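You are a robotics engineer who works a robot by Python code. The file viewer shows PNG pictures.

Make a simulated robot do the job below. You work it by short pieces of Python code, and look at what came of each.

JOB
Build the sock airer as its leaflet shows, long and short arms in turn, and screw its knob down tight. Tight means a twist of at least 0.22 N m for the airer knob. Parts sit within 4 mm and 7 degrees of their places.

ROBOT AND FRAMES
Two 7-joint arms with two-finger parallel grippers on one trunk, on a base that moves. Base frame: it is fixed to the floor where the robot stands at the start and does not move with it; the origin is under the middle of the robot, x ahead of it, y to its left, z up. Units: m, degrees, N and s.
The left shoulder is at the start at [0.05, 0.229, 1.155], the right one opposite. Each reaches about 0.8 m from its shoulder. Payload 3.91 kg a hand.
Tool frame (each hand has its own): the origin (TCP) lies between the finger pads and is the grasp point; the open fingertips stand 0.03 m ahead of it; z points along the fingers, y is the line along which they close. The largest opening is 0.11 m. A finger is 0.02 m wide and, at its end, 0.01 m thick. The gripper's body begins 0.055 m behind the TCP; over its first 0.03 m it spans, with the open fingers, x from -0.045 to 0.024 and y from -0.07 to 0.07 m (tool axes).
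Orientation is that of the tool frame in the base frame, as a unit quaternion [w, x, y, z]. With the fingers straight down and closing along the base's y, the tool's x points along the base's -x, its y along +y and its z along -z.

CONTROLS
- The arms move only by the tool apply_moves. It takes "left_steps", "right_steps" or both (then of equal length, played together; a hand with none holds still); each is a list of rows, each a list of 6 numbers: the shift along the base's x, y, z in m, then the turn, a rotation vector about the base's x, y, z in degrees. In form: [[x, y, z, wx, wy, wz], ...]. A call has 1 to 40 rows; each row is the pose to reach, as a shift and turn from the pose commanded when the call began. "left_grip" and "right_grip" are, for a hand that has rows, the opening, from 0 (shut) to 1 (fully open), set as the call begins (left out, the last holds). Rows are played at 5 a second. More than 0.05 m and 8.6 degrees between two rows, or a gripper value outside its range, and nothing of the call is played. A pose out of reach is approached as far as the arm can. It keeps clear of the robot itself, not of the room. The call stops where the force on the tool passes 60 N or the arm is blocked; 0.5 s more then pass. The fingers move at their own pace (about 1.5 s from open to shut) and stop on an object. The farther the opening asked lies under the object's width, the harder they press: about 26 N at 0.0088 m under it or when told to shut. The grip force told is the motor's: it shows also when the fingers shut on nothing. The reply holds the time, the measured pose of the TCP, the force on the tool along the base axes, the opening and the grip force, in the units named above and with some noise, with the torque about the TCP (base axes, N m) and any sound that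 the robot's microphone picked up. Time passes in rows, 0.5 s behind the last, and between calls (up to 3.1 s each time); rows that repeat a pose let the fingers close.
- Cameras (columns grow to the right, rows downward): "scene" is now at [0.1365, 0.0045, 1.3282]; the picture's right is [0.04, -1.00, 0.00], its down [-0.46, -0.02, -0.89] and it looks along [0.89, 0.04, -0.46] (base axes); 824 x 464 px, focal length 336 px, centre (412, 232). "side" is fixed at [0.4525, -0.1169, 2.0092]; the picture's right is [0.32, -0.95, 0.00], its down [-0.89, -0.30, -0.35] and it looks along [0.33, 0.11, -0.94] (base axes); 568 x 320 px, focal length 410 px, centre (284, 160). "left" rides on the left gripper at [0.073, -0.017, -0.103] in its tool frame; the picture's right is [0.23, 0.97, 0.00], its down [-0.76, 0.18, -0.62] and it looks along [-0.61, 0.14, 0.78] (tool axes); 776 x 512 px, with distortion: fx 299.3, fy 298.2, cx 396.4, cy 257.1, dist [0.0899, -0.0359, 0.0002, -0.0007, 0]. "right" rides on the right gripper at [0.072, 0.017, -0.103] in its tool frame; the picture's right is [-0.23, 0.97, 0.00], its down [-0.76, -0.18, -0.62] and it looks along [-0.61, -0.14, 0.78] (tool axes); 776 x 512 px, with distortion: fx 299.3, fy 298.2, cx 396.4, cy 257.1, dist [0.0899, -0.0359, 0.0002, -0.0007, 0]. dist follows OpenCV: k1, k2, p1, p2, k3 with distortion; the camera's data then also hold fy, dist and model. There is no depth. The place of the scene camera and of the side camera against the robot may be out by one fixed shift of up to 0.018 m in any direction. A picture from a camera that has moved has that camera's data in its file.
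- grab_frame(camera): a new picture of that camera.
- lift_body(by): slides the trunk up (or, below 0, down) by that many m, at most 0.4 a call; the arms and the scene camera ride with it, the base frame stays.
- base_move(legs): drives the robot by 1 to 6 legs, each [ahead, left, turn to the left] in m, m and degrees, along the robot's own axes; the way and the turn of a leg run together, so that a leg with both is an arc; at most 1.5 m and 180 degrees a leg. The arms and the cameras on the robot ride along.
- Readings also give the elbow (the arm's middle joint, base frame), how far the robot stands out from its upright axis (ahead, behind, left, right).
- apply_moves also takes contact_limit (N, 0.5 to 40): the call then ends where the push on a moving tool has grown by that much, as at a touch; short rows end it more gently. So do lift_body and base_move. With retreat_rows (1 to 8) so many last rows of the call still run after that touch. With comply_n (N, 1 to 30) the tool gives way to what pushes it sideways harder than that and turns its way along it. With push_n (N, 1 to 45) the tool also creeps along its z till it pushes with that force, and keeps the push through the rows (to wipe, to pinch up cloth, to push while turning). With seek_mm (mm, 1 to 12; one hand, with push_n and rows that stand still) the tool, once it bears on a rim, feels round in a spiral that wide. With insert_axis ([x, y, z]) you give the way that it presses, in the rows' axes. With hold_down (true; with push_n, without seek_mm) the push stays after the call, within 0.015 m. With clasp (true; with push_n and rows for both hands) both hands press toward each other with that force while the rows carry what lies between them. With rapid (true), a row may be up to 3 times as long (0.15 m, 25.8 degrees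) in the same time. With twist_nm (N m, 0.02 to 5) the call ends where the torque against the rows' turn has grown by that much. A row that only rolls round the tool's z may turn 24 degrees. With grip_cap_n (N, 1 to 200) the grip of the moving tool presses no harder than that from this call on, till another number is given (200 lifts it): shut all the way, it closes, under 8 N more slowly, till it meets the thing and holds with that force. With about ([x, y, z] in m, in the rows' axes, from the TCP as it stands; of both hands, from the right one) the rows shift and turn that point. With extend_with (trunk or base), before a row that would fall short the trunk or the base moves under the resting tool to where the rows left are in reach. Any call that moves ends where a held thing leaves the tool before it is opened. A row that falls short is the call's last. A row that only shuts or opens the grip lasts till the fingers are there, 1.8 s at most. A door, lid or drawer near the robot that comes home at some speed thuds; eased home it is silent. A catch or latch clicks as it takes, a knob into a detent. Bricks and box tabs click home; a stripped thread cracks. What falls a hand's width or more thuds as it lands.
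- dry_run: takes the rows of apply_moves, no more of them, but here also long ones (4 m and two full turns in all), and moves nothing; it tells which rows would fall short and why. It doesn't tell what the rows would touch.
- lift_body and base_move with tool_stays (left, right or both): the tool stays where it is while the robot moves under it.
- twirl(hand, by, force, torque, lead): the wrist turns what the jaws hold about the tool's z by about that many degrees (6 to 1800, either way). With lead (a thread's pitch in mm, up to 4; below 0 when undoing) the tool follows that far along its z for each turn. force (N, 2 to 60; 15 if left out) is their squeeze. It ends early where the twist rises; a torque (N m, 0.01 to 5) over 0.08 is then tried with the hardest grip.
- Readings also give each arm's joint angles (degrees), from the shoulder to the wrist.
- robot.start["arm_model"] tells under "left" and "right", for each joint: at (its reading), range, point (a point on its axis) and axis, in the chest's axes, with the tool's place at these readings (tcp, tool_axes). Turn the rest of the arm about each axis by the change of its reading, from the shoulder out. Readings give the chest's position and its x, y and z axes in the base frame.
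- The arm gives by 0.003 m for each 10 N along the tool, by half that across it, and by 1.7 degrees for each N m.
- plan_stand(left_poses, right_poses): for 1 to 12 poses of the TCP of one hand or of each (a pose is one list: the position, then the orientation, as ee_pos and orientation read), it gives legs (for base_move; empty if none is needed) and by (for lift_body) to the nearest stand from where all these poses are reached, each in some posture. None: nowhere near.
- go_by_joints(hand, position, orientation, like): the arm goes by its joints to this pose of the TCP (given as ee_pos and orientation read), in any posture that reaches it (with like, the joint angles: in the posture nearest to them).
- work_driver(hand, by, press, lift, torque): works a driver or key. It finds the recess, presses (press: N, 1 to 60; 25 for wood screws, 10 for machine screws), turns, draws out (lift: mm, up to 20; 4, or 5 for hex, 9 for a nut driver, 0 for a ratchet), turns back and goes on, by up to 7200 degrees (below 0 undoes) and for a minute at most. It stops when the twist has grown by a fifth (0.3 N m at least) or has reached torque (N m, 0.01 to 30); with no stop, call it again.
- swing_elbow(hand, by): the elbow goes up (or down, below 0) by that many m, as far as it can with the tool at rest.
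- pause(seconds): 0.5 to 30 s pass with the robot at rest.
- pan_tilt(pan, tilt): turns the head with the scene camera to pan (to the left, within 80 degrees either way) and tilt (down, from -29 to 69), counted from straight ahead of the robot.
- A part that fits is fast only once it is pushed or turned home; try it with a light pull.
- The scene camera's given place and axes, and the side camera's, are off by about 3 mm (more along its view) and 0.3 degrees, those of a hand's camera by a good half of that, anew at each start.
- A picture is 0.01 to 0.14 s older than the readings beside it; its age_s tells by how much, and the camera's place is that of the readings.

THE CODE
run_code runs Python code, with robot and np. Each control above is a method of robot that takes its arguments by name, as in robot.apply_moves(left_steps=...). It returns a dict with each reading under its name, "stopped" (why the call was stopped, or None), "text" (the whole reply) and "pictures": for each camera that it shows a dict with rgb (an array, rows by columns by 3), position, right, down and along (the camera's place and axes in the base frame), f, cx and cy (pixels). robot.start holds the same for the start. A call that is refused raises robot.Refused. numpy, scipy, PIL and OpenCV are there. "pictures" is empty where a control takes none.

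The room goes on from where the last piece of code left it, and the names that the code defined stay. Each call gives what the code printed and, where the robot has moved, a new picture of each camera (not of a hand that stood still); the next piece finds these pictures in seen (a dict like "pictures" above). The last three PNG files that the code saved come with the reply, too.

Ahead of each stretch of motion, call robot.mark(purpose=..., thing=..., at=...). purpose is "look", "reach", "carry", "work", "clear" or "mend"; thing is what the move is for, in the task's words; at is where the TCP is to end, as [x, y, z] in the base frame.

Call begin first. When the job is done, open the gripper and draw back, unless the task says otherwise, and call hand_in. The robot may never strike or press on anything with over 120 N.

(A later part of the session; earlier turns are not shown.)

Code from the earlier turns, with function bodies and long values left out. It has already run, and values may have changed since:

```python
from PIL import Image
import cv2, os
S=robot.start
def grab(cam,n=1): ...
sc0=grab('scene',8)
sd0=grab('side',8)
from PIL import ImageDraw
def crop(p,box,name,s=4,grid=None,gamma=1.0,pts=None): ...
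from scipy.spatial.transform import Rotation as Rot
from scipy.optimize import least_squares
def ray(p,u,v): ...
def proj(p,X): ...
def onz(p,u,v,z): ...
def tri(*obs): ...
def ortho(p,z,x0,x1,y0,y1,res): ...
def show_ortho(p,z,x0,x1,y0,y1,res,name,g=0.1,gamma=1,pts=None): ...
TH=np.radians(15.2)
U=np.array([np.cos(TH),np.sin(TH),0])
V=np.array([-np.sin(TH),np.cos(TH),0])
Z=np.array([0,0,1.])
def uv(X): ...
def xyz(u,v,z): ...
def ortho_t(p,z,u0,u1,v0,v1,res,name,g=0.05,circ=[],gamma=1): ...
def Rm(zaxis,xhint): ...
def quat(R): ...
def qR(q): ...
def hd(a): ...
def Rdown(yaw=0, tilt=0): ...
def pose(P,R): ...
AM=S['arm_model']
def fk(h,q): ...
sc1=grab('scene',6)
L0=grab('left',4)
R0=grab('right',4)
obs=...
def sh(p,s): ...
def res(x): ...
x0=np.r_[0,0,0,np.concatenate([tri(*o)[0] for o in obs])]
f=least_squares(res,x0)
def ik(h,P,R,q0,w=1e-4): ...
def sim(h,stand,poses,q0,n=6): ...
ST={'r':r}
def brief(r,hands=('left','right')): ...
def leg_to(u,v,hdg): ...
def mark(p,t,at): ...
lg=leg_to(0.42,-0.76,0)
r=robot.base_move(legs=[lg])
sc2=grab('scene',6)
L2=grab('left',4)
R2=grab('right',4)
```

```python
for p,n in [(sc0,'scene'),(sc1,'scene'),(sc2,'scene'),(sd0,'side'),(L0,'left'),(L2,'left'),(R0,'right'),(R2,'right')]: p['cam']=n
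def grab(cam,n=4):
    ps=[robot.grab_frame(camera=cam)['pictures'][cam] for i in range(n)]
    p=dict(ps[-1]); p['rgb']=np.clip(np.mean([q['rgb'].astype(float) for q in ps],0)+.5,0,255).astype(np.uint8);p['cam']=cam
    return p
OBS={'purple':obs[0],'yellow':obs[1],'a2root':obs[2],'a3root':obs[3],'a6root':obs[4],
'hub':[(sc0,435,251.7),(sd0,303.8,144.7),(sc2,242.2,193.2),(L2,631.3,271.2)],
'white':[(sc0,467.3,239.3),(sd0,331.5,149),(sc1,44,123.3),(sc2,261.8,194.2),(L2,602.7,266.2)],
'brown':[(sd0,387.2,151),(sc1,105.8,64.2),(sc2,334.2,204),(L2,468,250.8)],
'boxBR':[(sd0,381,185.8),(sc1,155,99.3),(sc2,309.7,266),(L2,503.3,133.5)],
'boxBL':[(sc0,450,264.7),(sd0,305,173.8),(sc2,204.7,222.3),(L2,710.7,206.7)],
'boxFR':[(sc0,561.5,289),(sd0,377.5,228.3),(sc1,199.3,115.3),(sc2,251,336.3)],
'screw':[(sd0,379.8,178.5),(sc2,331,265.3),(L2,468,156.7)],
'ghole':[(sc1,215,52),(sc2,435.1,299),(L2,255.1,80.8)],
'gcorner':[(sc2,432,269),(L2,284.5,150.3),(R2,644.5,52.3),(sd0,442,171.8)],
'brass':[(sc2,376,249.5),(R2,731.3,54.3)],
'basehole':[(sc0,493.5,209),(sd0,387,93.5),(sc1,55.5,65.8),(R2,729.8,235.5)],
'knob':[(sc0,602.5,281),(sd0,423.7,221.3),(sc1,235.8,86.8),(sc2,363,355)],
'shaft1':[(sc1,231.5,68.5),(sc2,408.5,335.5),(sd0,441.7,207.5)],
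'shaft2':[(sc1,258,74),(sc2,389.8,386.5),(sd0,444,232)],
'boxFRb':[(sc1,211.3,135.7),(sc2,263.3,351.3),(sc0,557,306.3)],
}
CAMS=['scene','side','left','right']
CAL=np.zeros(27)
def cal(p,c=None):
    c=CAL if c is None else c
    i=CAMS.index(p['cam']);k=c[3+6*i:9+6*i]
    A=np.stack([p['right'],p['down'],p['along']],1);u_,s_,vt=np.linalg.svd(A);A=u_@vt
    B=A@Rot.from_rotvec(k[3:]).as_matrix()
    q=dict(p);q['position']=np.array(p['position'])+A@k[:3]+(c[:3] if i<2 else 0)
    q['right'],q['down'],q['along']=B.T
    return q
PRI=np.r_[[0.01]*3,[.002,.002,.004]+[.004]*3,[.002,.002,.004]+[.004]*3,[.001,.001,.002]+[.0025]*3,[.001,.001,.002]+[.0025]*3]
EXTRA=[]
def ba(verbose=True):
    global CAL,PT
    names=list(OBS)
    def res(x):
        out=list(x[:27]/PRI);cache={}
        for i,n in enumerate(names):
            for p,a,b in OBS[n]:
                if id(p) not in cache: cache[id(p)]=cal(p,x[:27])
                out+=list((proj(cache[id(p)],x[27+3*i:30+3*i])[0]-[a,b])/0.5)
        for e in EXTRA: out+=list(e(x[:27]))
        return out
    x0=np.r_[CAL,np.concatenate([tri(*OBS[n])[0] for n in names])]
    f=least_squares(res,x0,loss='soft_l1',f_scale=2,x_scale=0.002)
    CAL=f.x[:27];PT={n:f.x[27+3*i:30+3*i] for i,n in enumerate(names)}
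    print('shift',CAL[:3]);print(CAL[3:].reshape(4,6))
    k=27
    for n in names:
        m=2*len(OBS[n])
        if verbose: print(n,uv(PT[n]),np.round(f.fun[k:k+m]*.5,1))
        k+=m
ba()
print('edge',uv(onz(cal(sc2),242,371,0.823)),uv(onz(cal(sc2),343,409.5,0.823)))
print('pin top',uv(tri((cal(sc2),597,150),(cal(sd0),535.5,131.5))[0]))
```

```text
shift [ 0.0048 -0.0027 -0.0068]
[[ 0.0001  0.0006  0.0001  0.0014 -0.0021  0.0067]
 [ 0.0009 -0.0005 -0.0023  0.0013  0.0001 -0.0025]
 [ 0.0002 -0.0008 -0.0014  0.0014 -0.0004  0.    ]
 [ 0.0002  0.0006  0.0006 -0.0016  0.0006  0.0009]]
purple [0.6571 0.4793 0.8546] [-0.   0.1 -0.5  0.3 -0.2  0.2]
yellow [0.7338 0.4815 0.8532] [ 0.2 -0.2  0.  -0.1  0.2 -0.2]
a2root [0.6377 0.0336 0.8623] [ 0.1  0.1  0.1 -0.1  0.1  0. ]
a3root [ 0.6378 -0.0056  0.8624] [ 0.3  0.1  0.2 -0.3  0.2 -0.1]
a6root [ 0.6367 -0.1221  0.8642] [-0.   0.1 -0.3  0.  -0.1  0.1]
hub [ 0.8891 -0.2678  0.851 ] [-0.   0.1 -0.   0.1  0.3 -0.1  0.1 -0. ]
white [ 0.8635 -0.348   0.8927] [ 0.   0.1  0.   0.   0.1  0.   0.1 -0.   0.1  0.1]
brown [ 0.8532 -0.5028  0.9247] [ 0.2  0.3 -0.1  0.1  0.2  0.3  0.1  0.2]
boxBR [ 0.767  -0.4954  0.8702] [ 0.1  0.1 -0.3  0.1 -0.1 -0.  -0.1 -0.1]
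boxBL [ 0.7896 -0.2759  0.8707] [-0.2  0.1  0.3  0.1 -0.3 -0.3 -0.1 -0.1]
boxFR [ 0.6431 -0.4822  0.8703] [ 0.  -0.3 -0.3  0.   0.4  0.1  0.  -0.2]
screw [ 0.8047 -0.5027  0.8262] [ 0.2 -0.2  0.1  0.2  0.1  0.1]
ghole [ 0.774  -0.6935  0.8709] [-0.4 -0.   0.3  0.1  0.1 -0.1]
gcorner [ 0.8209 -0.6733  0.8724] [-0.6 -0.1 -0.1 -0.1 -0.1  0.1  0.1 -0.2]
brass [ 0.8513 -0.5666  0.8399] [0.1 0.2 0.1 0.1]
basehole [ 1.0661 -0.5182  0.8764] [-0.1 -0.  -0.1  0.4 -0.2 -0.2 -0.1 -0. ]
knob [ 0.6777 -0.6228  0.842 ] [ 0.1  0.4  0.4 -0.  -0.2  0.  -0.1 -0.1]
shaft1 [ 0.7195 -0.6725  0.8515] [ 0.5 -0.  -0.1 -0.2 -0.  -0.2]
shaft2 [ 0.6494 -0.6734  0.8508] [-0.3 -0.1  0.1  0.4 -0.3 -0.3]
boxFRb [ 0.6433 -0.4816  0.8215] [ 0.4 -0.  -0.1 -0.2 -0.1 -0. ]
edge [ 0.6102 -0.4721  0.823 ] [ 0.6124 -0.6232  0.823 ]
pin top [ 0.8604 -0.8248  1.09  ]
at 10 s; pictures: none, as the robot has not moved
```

```python
ZT=0.820
def ort(p,C,half,res,gamma=1,gain=1):
    us=np.arange(half,-half,-res);A,B=np.meshgrid(us,us,indexing='ij')
    P=A.ravel()[:,None]*U+B.ravel()[:,None]*V+C
    m=proj(cal(p),P).reshape(*A.shape,2).astype(np.float32)
    a=cv2.remap(p['rgb'],m[...,0],m[...,1],cv2.INTER_CUBIC)
    return np.clip(gain*255*(a/255.)**gamma,0,255).astype(np.uint8)
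def orts(items,name,half=0.04,n=480,gamma=0.8,polys=(),cols=3,g=0.01,gain=1):
    res=2*half/n;ims=[]
    for p,C in items:
        im=Image.fromarray(ort(p,C,half,res,gamma,gain)[:n,:n]);d=ImageDraw.Draw(im)
        for a in np.arange(-int(half/g)*g,half,g):
            for b in np.arange(-int(half/g)*g,half,g):
                X,Y=(half-b)/res,(half-a)/res;d.ellipse([X-1,Y-1,X+1,Y+1],fill=(255,255,0))
        for pl in polys:
            q=[((half-(x-C)@V)/res,(half-(x-C)@U)/res) for x in pl];d.line(q+q[:1],fill=(0,255,0))
        ims.append(im)
    W=Image.new('RGB',(n*min(cols,len(ims)),n*((len(ims)+cols-1)//cols)))
    for i,im in enumerate(ims): W.paste(im,(n*(i%cols),n*(i//cols)))
    W.save(name)
orts([(sd0,PT['hub']),(sc2,PT['hub']),(L2,PT['hub']),(sd0,PT['basehole']),(R2,PT['basehole']),(sc2,PT['knob'])],'a.png')
```

```text
at 10 s; pictures: a.png
```

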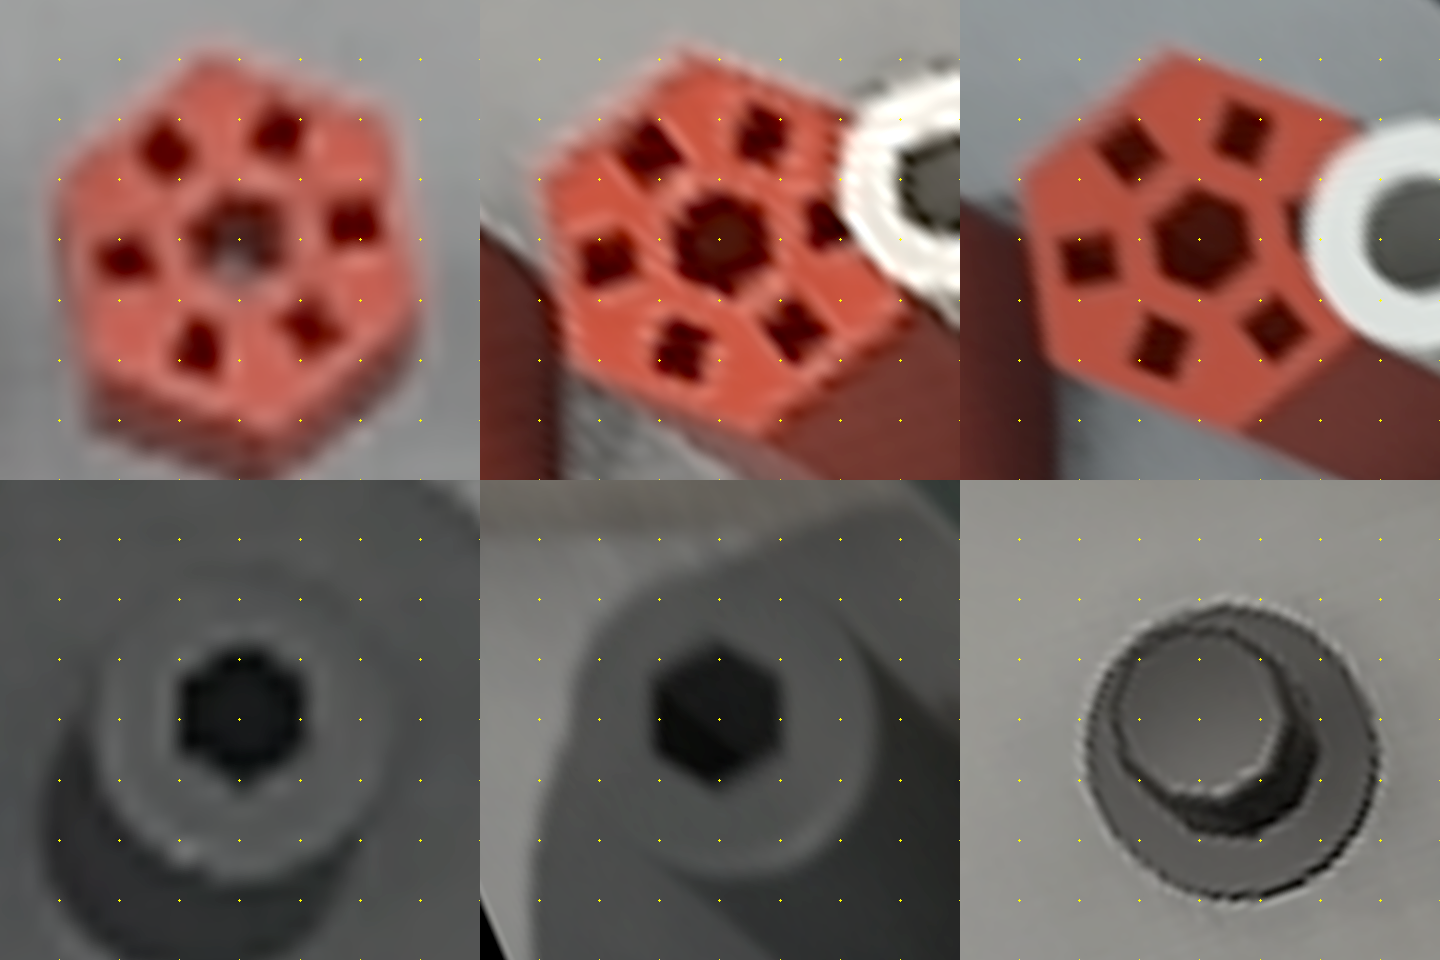

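```python
from scipy.interpolate import PchipInterpolator
from scipy.ndimage import gaussian_filter1d
def cur(h): r=ST['r'];return np.array(r[h+'_ee_pos']),qR(r[h+'_orientation'])
def dense(P0,R0,wps,blend=0.8,vs=0.045,ws=8.0):
    # waypoints joined by straight pieces in 'row time', corners rounded
    Ps=[P0];Qs=[Rot.from_matrix(R0).as_quat()];p,r=P0,R0;dt=0.02
    for P,R in wps:
        R=r if R is None else R
        rv=Rot.from_matrix(R@r.T).as_rotvec();T=max(np.linalg.norm(P-p)/vs,np.degrees(np.linalg.norm(rv))/ws,dt)
        n=int(np.ceil(T/dt))
        for t in np.linspace(0,1,n+1)[1:]:
            Ps.append(p+(P-p)*t);q=(Rot.from_rotvec(rv*t)*Rot.from_matrix(r)).as_quat();Qs.append(q if q@Qs[-1]>0 else -q)
        p,r=P,R
    A=np.c_[np.array(Ps),np.array(Qs)]
    if len(wps)>1:
        sg=min(blend/dt,(len(A)-1)/4.1);m=int(4*sg)
        B=np.r_[2*A[0]-A[m:0:-1],A,2*A[-1]-A[-2:-m-2:-1]]
        A=gaussian_filter1d(B,sg,axis=0)[m:m+len(A)]
    return A,(len(A)-1)*dt
def prof(n,ramp=2):
    w=np.minimum(1,np.minimum(np.arange(1,n+1),np.arange(n,0,-1))/(ramp+1.));return np.cumsum(w)/w.sum(),w.sum()
def mkrows(left=None,right=None,vs=0.045,ws=8.0,blend=0.8):
    D={}
    for h,w in (('left',left),('right',right)):
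        if w: D[h]=dense(*cur(h),w,blend,vs,ws)
    T=max(d[1] for d in D.values());n=1
    while prof(n)[1]<T:n+=1
    s=prof(n)[0];out={}
    for h,(A,_) in D.items():
        P0,R0=cur(h);rows=[];prev=np.zeros(3)
        for t in s:
            x=t*(len(A)-1);i=min(int(x),len(A)-2);a=A[i]+(A[i+1]-A[i])*(x-i)
            rv=(Rot.from_quat(a[3:])*Rot.from_matrix(R0).inv()).as_rotvec()
            if np.linalg.norm(rv-prev)>np.pi: rv=rv-2*np.pi*rv/np.linalg.norm(rv)
            prev=rv
            rows.append([float(v) for v in np.r_[a[:3]-P0,np.degrees(rv)]])
        out[h+'_steps']=rows
    return out
def go(left=None,right=None,vs=0.045,ws=8.0,blend=0.8,dry=False,check=True,**kw):
    rows=mkrows(left,right,vs,ws,blend)
    if dry or check:
        t=robot.dry_run(**rows)['text']
        if dry or 'every row is in reach' not in t:
            print('DRY',len(list(rows.values())[0]),t)
            if dry: return rows
            raise RuntimeError('out of reach')
    r=robot.apply_moves(**rows,**kw);brief(r,[k[:-6] for k in rows]);return r
RB=Rdown(0,20);PB=xyz(1.0615,-0.518,0.873)
RK=Rdown(25,0);PK=xyz(0.6777,-0.6228,0.856)
mark('reach','airer base (left) and knob (right)',PB)
r=go(left=[(xyz(0.99,-0.52,1.04),Rdown(0,16)),(PB-0.075*RB[:,2],RB)],right=[(xyz(0.70,-0.85,1.09),Rdown(8,0)),(xyz(0.678,-0.635,0.98),RK),(PK+0.055*Z,RK)],left_grip=0.73,right_grip=0.5,vs=0.04)
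```

```text
t 13.1 stopped: None chest [ 0.4118 -0.7722  1.1562]
  left uvz [ 1.036  -0.5175  0.9443] F [0.1, -0.1, -0.2] T [0.04, 0.02, -0.02] w 0.08 g 0.1 q [94.4, 39.3, -103.4, 74.8, 83.4, -64.8, 38.8] elb [ 0.72 -0.36  1.17]
  right uvz [ 0.6781 -0.6217  0.9117] F [-0.2, -0.1, -0.4] T [-0.02, -0.01, -0.02] w 0.055 g 0.1 q [89.7, -14.4, -99.2, 95.2, -91.2, 81.0, -95.6] elb [ 0.75 -0.91  1.15]
  > left joints allow a turn about the tool's z of: [210.0, -130.0]
  > right joints allow a turn about the tool's z of: [280.0, -70.0]
at 13 s; pictures: scene, right, left, side
```

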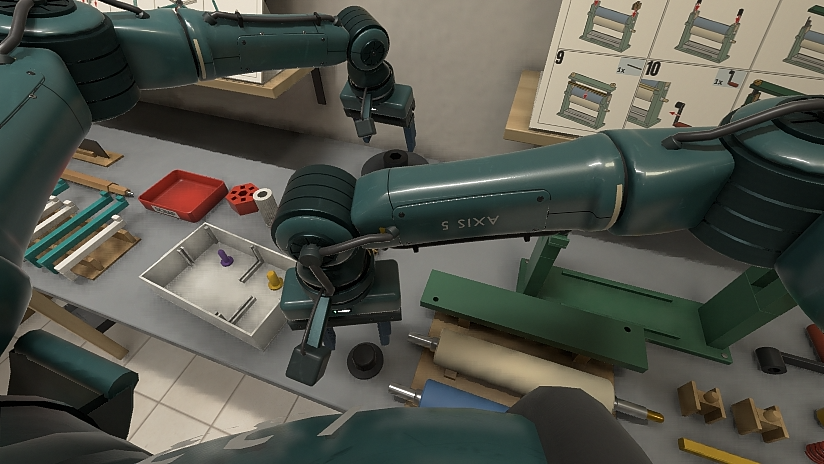

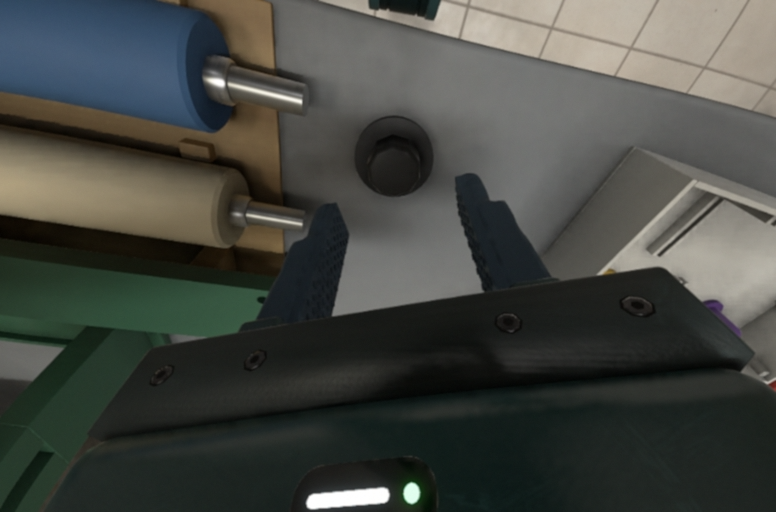

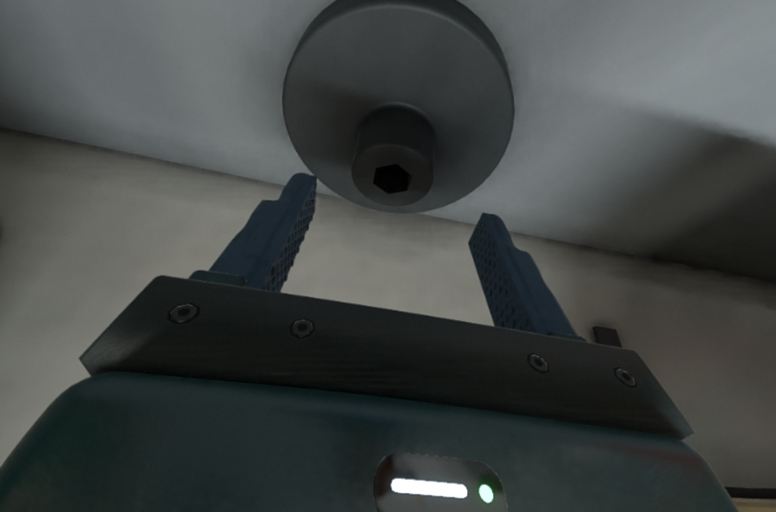

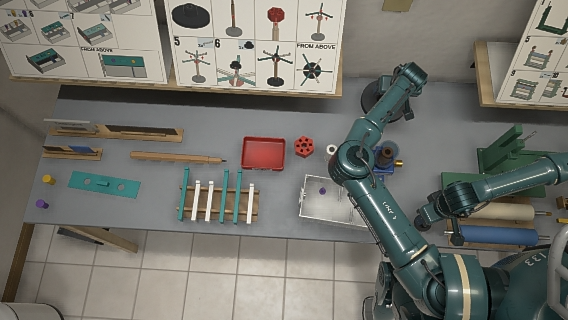

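```python
L3=grab('left',6);R3=grab('right',8)
orts([(L3,PT['basehole']),(R3,PT['knob']),(R3,PT['knob']*[1,1,0]+0.824*Z)],'a.png',gamma=0.6)
crop(R3,(330,100,500,260),'b.png',6,10,0.55)
crop(L3,(270,0,530,260),'c.png',4,10,0.6)
```

```text
at 13 s; pictures: a.png, b.png, c.png
```

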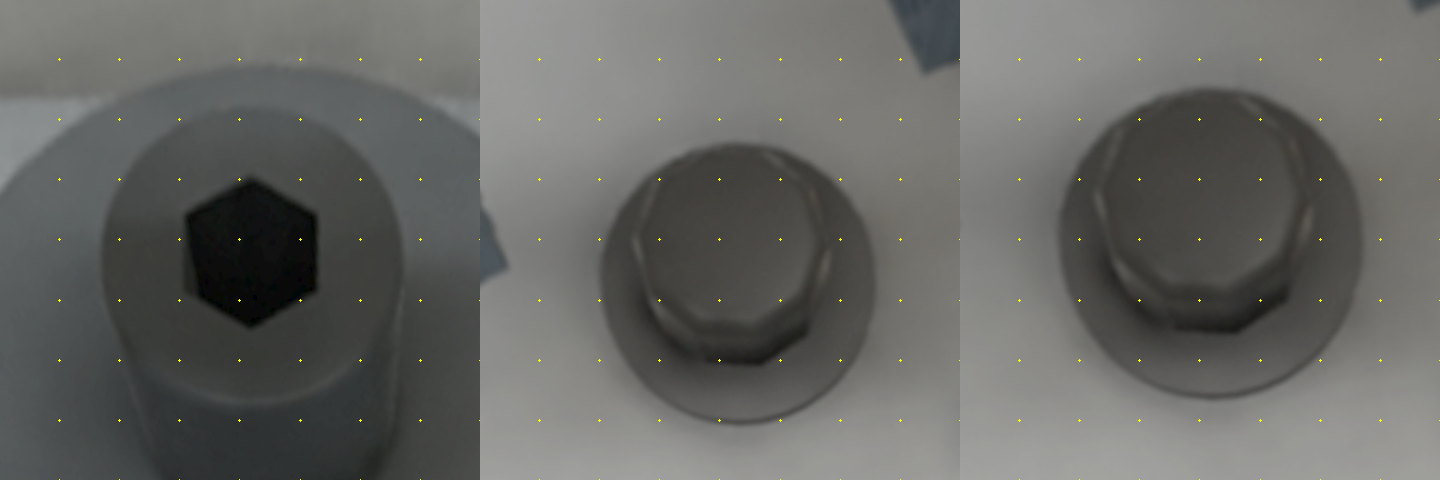

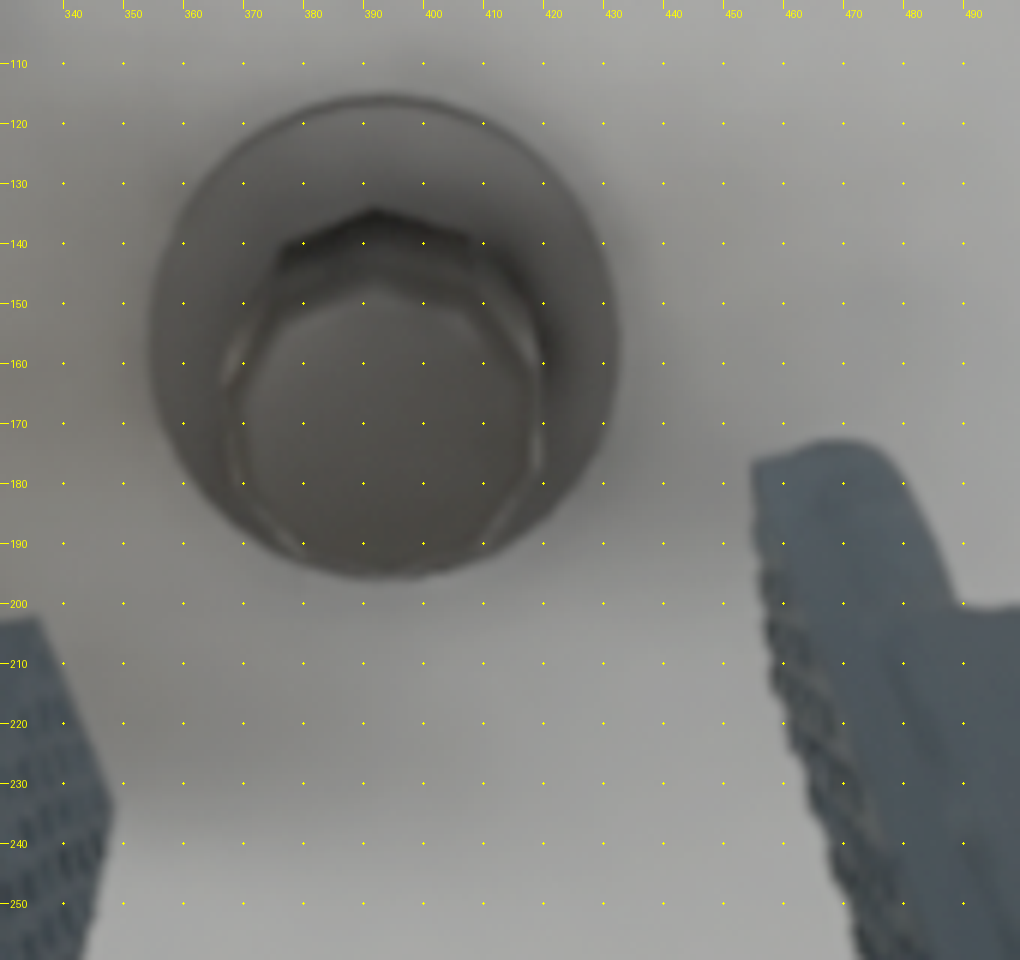

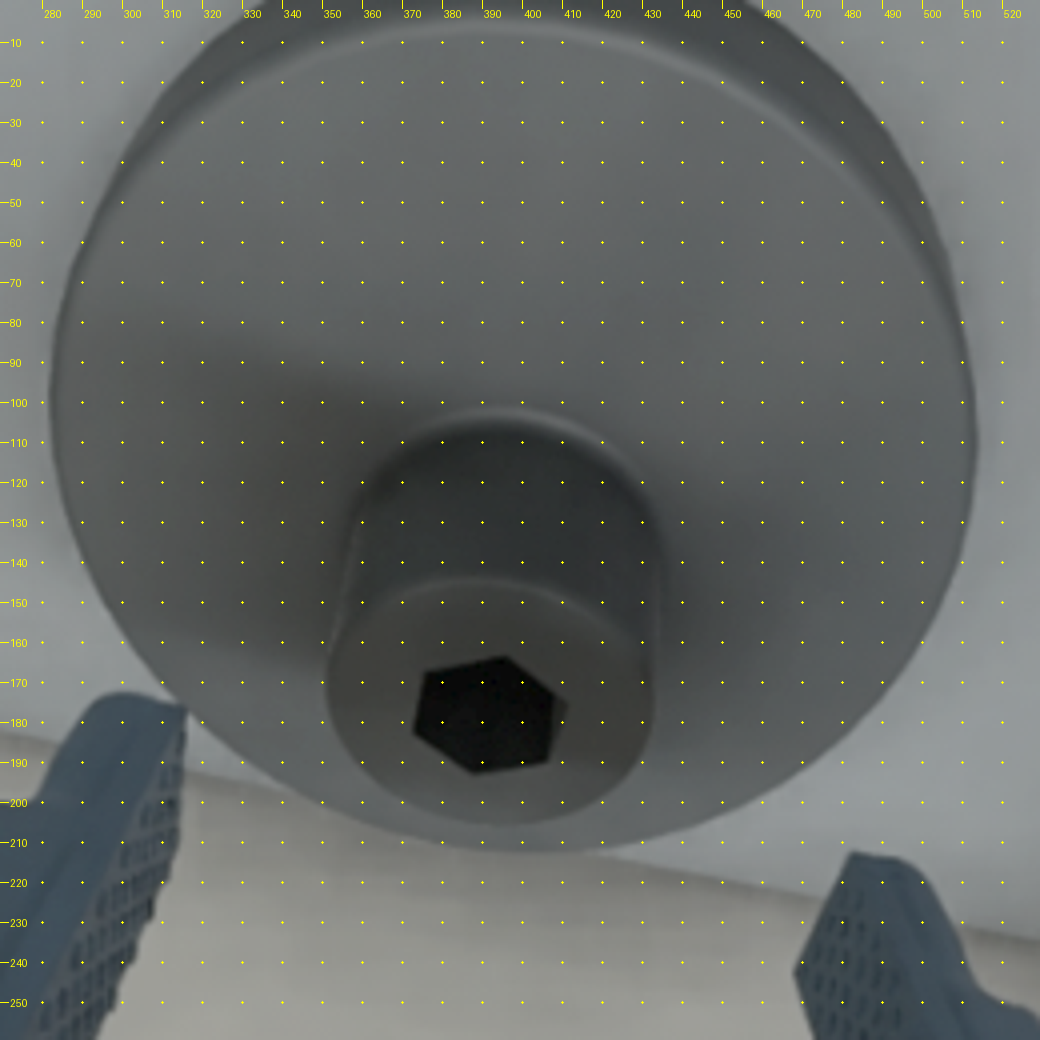

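```python
OBS['basehole'].append((L3,392,178));OBS['knob'].append((R3,393.3,171.5))
OBS['boxFR'].append((R3,693,179.5));OBS['boxFRb'].append((R3,634.5,146))
ba(False)
for n in ['basehole','knob','boxFRb','boxFR','hub']: print(n,uv(PT[n]),[np.round(proj(cal(p),PT[n])[0]-[a,b],1) for p,a,b in OBS[n]])
for h,p,w in [('left',L3,0.08),('right',R3,0.055)]:
    P,R=cur(h)
    X=[P+R@np.array([x,y*w/2,0.03]) for x,y in [(.01,-1),(.01,1),(-.01,-1),(-.01,1)]]
    print(h,proj(cal(p),X).round(1).tolist(),proj(p,X).round(1).tolist(),R.T@(p['position']-P))
print(uv(onz(cal(R3),393.3,155.5,0.824)),uv(onz(cal(R3),393.3,171.5,0.844)),uv(onz(cal(L3),392,178,0.876)))
```

```text
shift [ 0.0052 -0.0041 -0.0081]
[[-0.0005 -0.0007 -0.0005 -0.0001 -0.0017  0.0061]
 [ 0.001  -0.0006 -0.0022  0.0014 -0.0004 -0.0027]
 [-0.0001 -0.0006 -0.0003  0.003  -0.0009 -0.0015]
 [ 0.0003  0.0002  0.0043 -0.0006  0.001   0.0006]]
basehole [ 1.0657 -0.52    0.8743] [array([0. , 0.2]), array([0.2, 0.8]), array([ 0.5, -0.1]), array([-0.2, -0.4]), array([0.1, 0.5])]
knob [ 0.6781 -0.6241  0.8411] [array([-0.1,  0.2]), array([ 0.6, -0.1]), array([-0.2, -0.2]), array([ 0.3, -0.3]), array([ 0.2, -0.2])]
boxFRb [ 0.6424 -0.4822  0.8214] [array([ 0.5, -0.2]), array([-0.7, -0.1]), array([-0.2, -0.1]), array([-0.2,  0.1])]
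boxFR [ 0.6426 -0.4831  0.8696] [array([-0.1, -0.2]), array([-0.3,  0.2]), array([0.6, 0. ]), array([-0.1,  0. ]), array([-0. ,  0.1])]
hub [ 0.889  -0.2687  0.8499] [array([-0.1, -0. ]), array([0. , 0.1]), array([ 0.3, -0.1]), array([ 0.1, -0.1])]
left [[317.9, 173.8], [480.5, 209.1], [315.4, 211.1], [465.5, 241.0]] [[317.0, 171.4], [480.1, 206.7], [314.6, 209.0], [465.1, 238.8]] [ 0.0726 -0.0174 -0.1028]
right [[336.8, 199.1], [451.4, 174.2], [350.3, 232.9], [455.9, 211.9]] [[339.5, 201.4], [450.8, 177.5], [352.5, 234.1], [455.2, 213.8]] [ 0.0731  0.0162 -0.1037]
[ 0.6751 -0.6249  0.824 ] [ 0.677  -0.6244  0.844 ] [ 1.0637 -0.5203  0.876 ]
at 13 s; pictures: none, as the robot has not moved
```

```python
PB=xyz(1.060,-0.520,0.872);RK=Rdown(14,0);PK=xyz(0.677,-0.6243,0.857)
mark('reach','airer base (left) and knob (right)',PB)
r=go(left=[(PB,RB)],right=[(PK,RK)],vs=0.022)
def grip(left=None,right=None,**kw):
    a={}
    if left is not None: a.update(left_steps=[[0]*6],left_grip=left)
    if right is not None: a.update(right_steps=[[0]*6],right_grip=right)
    r=robot.apply_moves(**a,**kw);brief(r,[k[:-6] for k in a if k.endswith('steps')]);return r
if max(np.abs(r['left_force']).max(),np.abs(r['right_force']).max())<4:
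    r=grip(0,0)
```

```text
t 14.6 stopped: None chest [ 0.4119 -0.7721  1.1561]
  left uvz [ 1.0587 -0.5202  0.8718] F [-0.9, 1.1, 1.2] T [-0.04, 0.02, -0.03] w 0.08 g 0.0 q [85.4, 33.4, -102.8, 63.3, 81.6, -57.7, 35.1] elb [ 0.73 -0.39  1.13]
  right uvz [ 0.6756 -0.6243  0.8557] F [-0.5, 0.0, -0.1] T [0.02, 0.0, 0.0] w 0.055 g 0.0 q [84.4, -15.0, -105.7, 93.2, -96.3, 76.3, -84.8] elb [ 0.75 -0.9   1.12]
  > left joints allow a turn about the tool's z of: [200.0, -140.0]
  > right joints allow a turn about the tool's z of: [270.0, -80.0]
t 15.9 stopped: None chest [ 0.4118 -0.7722  1.1561]
  left uvz [ 1.0589 -0.5208  0.8717] F [-0.1, 0.8, 2.4] T [-0.01, -0.01, -0.03] w 0.047 g 25.6 q [85.4, 33.3, -102.7, 63.3, 81.5, -57.8, 35.5] elb [ 0.74 -0.39  1.13]
  right uvz [ 0.6751 -0.6244  0.8554] F [-0.2, -0.3, 0.6] T [0.02, 0.0, 0.0] w 0.031 g 26.3 q [84.4, -15.1, -105.7, 93.2, -96.4, 76.3, -84.7] elb [ 0.75 -0.9   1.12]
  > left_mean force: [-0.58, 0.42, 2.19]
  > right_mean force: [-0.15, 0.01, 0.19]
  > left joints allow a turn about the tool's z of: [200.0, -140.0]
  > right joints allow a turn about the tool's z of: [270.0, -80.0]
at 16 s; pictures: scene, right, left, side
```

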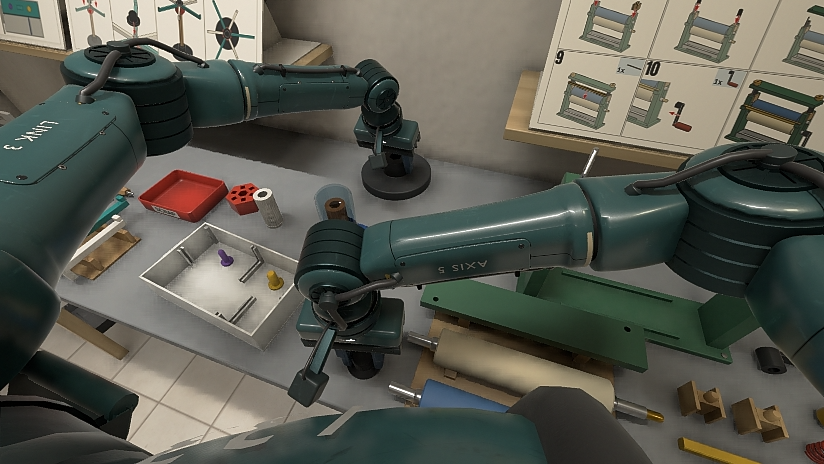

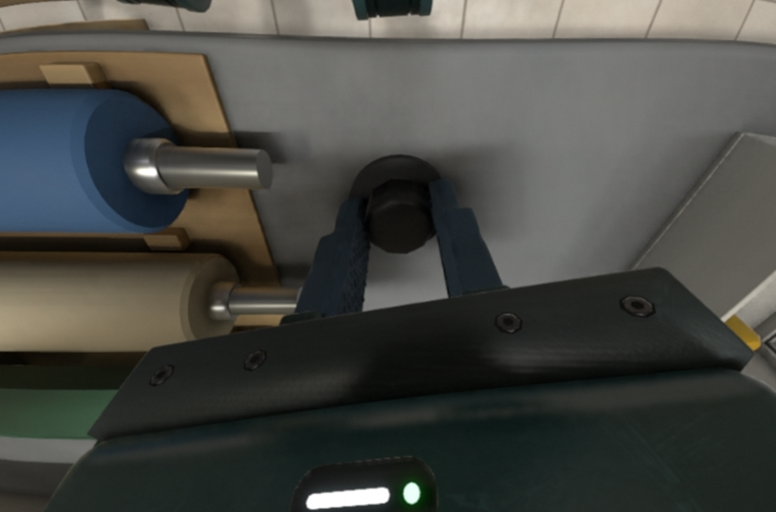

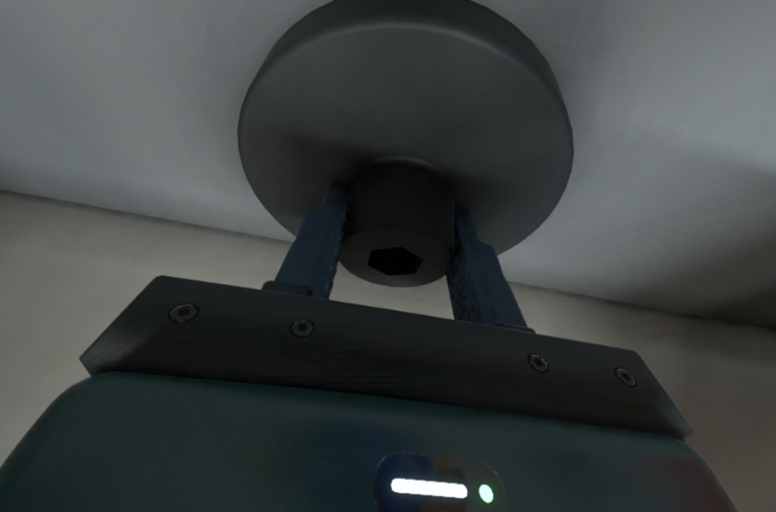

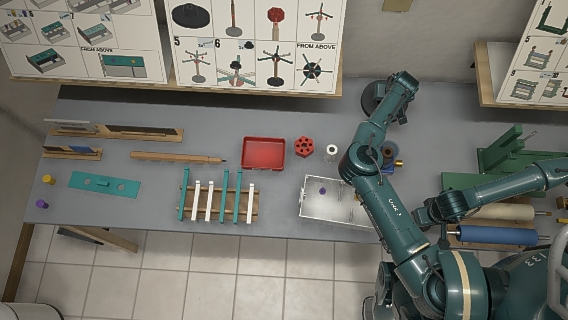

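```python
L4=grab('left',4);R4=grab('right',6);KN_P,KN_R=cur('right');BS_P,BS_R=cur('left')
mark('carry','airer base',xyz(0.708,-0.579,0.872))
r=robot.lift_body(by=0.09);brief(r)
```

```text
t 17.4 stopped: the held thing left the tool; the commanded pose is now the measured one chest [ 0.4141 -0.7708  1.2059]
  left uvz [ 1.062  -0.5216  0.9324] F [0.2, 0.6, 0.1] T [0.0, 0.05, 0.02] w 0.0043 g 0.1 q [87.1, 33.4, -104.1, 63.5, 83.5, -57.0, 35.1] elb [ 0.73 -0.39  1.19]
  right uvz [ 0.6777 -0.6241  0.9184] F [0.1, 0.5, -0.2] T [0.0, 0.04, -0.01] w 0.031 g 25.3 q [85.1, -14.7, -104.4, 93.8, -95.7, 77.3, -84.7] elb [ 0.76 -0.9   1.18]
  > stopped: the held thing left the tool; the commanded pose is now the measured one
at 17 s; pictures: scene, right, left, side
```

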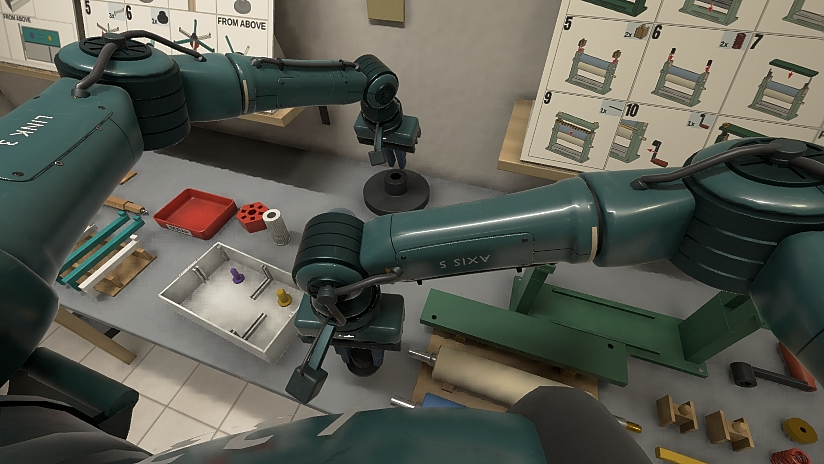

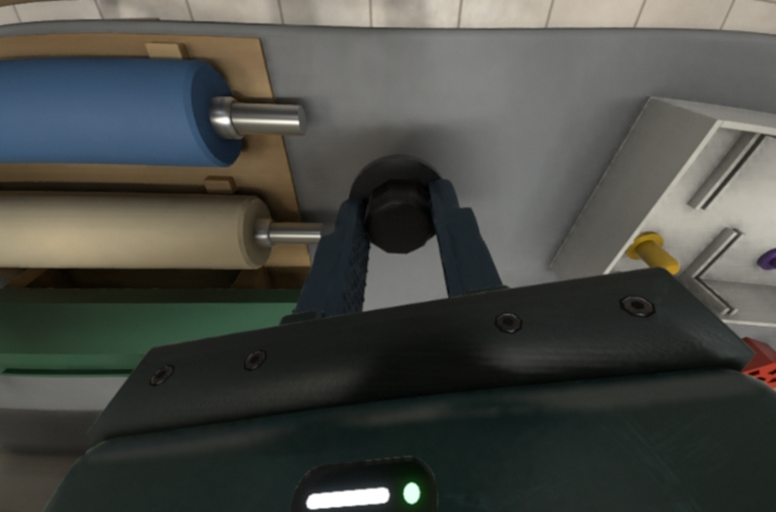

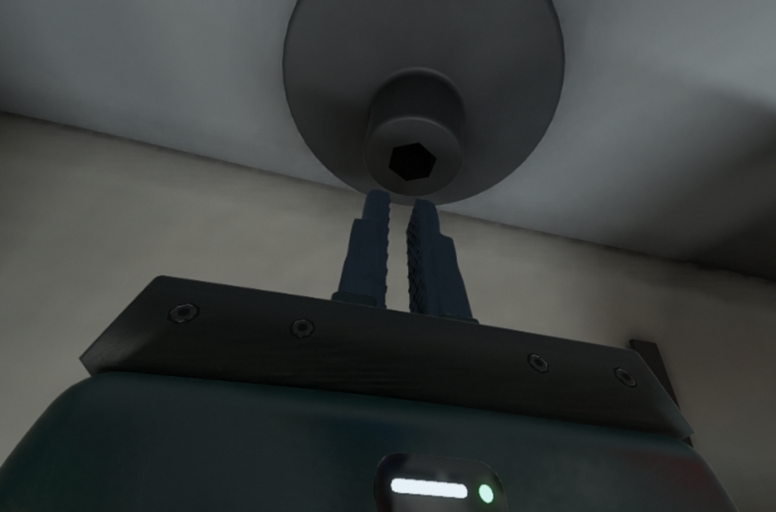

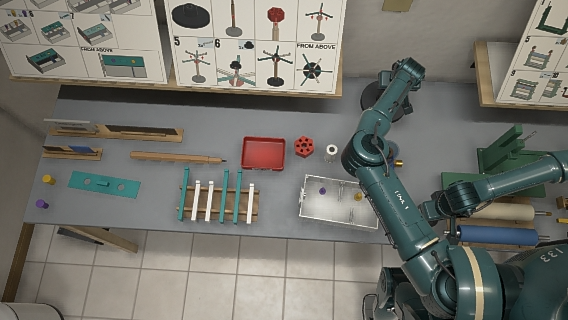

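```python
L5=grab('left',6);sc5=grab('scene',6)
orts([(L5,PT['basehole']),(sc5,PT['basehole']),(L4,PT['basehole'])],'a.png',gamma=0.6)
print(uv(onz(cal(L5),412,161.5,0.875)))
print(r['text'])
crop(L4,(230,0,590,320),'b.png',4,20,0.55)
```

```text
[ 1.0671 -0.519   0.875 ]
time: 17.4
left_ee_pos: [1.1616, -0.2249, 0.9324]
left_orientation: [0.179, -0.132, 0.975, 0.018]
left_force: [0.2, 0.6, 0.1]
left_ft_torque: [0.0, 0.05, 0.02]
left_width: 0.0043
left_gripper_force: 0.1
left_joint angles: [87.1, 33.4, -104.1, 63.5, 83.5, -57.0, 35.1]
left_elbow: [0.8117, -0.1859, 1.1868]
right_ee_pos: [0.8176, -0.4246, 0.9184]
right_orientation: [0.0, -0.252, 0.968, -0.001]
right_force: [0.1, 0.5, -0.2]
right_ft_torque: [0.0, 0.04, -0.01]
right_width: 0.031
right_gripper_force: 25.3
right_joint angles: [85.1, -14.7, -104.4, 93.8, -95.7, 77.3, -84.7]
right_elbow: [0.966, -0.6745, 1.1762]
trunk travel left (down, up): [-0.426, 0.077]
robot x, y, heading: [0.6011, -0.6381, 14.5]
stands out: [0.669, 0.295, 0.451, 0.295]
chest position: [0.6017, -0.6353, 1.2059]
chest axes: [[0.967, 0.2548, -0.0007], [-0.2548, 0.967, -0.0002], [0.0006, 0.0004, 1.0]]
head pan, tilt: [19.9, 48.0]
stopped: the held thing left the tool; the commanded pose is now the measured one
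at 17 s; pictures: a.png, b.png
```

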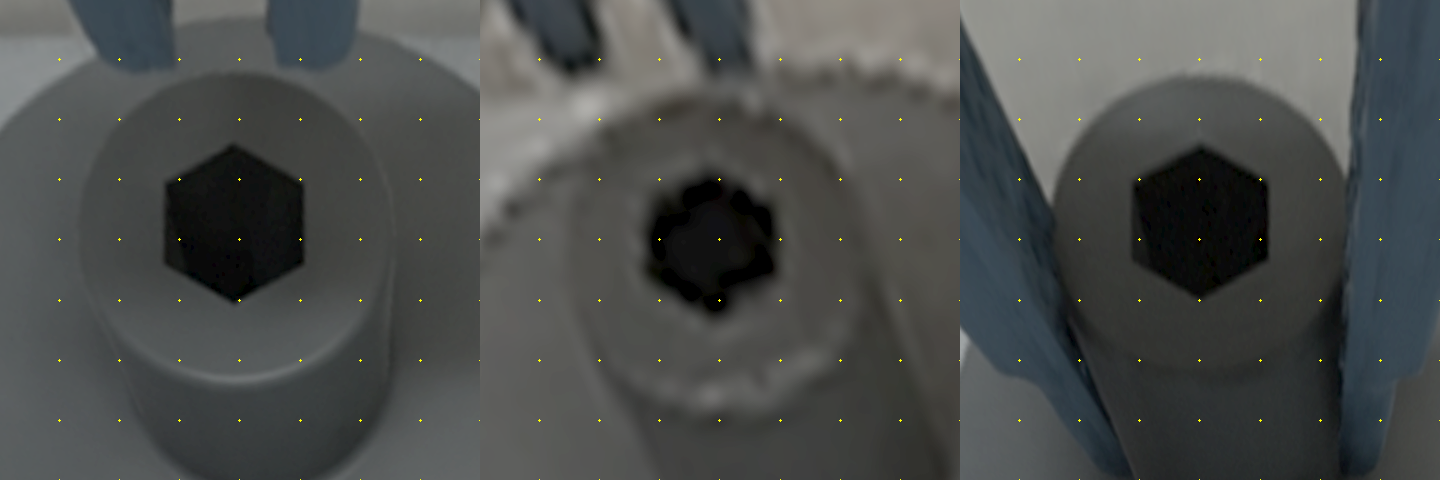

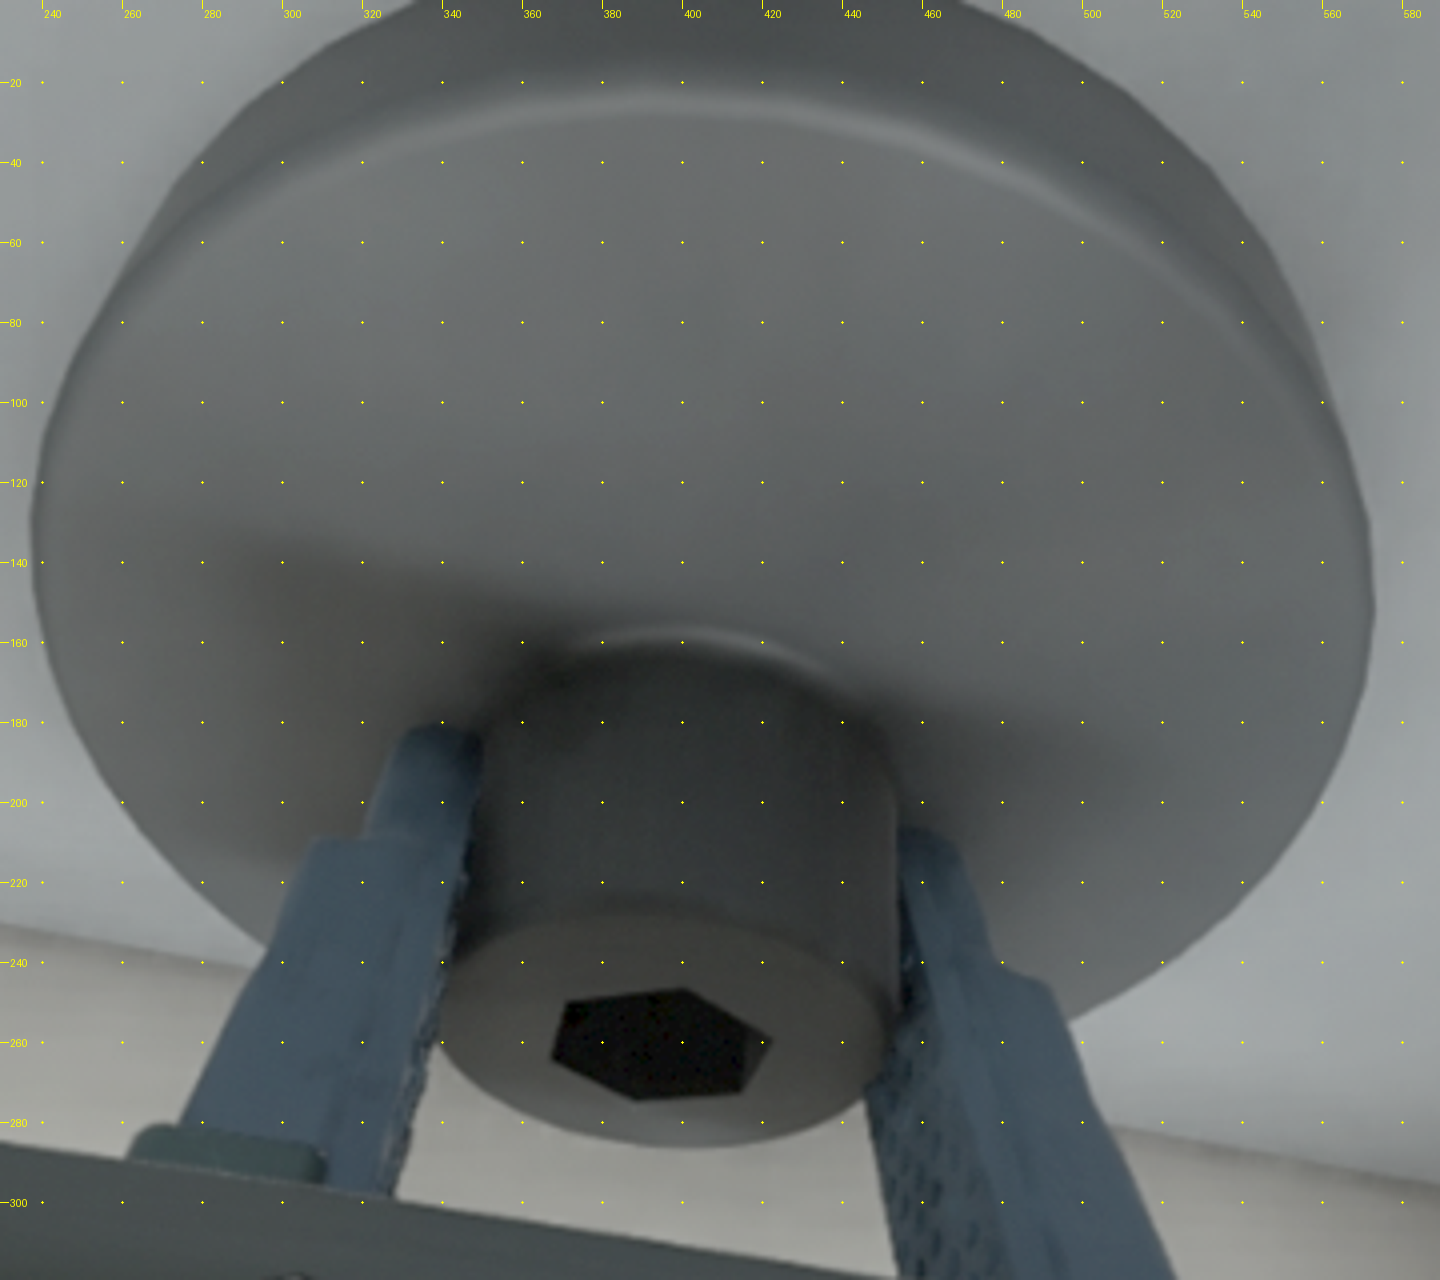

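```python
o,d=ray(cal(L4),402,160);print('disc top',uv(o+d*(1.041-o@U)/(d@U)))
PB=xyz(1.0615,-0.5205,0.8705)
mark('mend','airer base',PB)
grip(left=0.66)
r=go(left=[(PB,RB)],vs=0.022)
r=grip(left=0)
L6=grab('left',4)
rows=[[0,0,0.001*i,0,0,0] for i in range(1,12)]+[[0,0,0.011,0,0,0]]*2
r=robot.apply_moves(left_steps=rows);brief(r,['left'])
L7=grab('left',4)
Image.fromarray(np.concatenate([(255*(p['rgb'][:320,220:600]/255.)**.6).astype(np.uint8) for p in (L6,L7)],1)).resize((1520,640)).save('a.png')
```

```text
disc top [ 1.041  -0.5254  0.8408]
t 18.8 stopped: None chest [ 0.412  -0.7708  1.2061]
  left uvz [ 1.0618 -0.522   0.9304] F [0.0, -0.6, 0.4] T [-0.01, 0.03, -0.03] w 0.0722 g 0.1 q [86.9, 33.4, -104.1, 63.5, 83.3, -56.8, 35.2] elb [ 0.73 -0.39  1.19]
  > left_mean force: [0.22, -0.01, -0.06]
  > right_mean force: [-0.14, -0.01, -0.16]
  > left joints allow a turn about the tool's z of: [200.0, -140.0]
t 20.1 stopped: None chest [ 0.4119 -0.7708  1.2061]
  left uvz [ 1.0614 -0.5189  0.8721] F [-0.2, -0.1, -0.2] T [-0.01, -0.03, 0.01] w 0.0722 g 0.0 q [80.1, 30.4, -103.7, 57.1, 81.7, -52.2, 33.4] elb [ 0.74 -0.41  1.15]
  > left joints allow a turn about the tool's z of: [200.0, -140.0]
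t 21.4 stopped: None chest [ 0.412  -0.7707  1.2061]
  left uvz [ 1.0615 -0.5194  0.8718] F [0.0, 0.5, 0.1] T [-0.01, 0.02, -0.03] w 0.0469 g 25.7 q [80.1, 30.0, -103.7, 56.7, 81.7, -52.7, 33.2] elb [ 0.74 -0.41  1.15]
  > left_mean force: [-0.17, 0.42, 0.94]
  > right_mean force: [-0.26, -0.01, -0.25]
  > left joints allow a turn about the tool's z of: [200.0, -140.0]
t 24.1 stopped: None chest [ 0.4143 -0.7712  1.2049]
  left uvz [ 1.0618 -0.5194  0.873 ] F [-1.2, 0.6, -18.7] T [0.01, 0.03, 0.04] w 0.0469 g 25.9 q [80.4, 30.1, -103.3, 56.9, 81.9, -53.7, 33.0] elb [ 0.74 -0.41  1.15]
  > left_mean force: [-1.48, -0.35, -19.3]
  > right_mean force: [-0.01, -0.64, -0.38]
  > left joints allow a turn about the tool's z of: [200.0, -140.0]
at 24 s; pictures: scene, left, side, a.png
```

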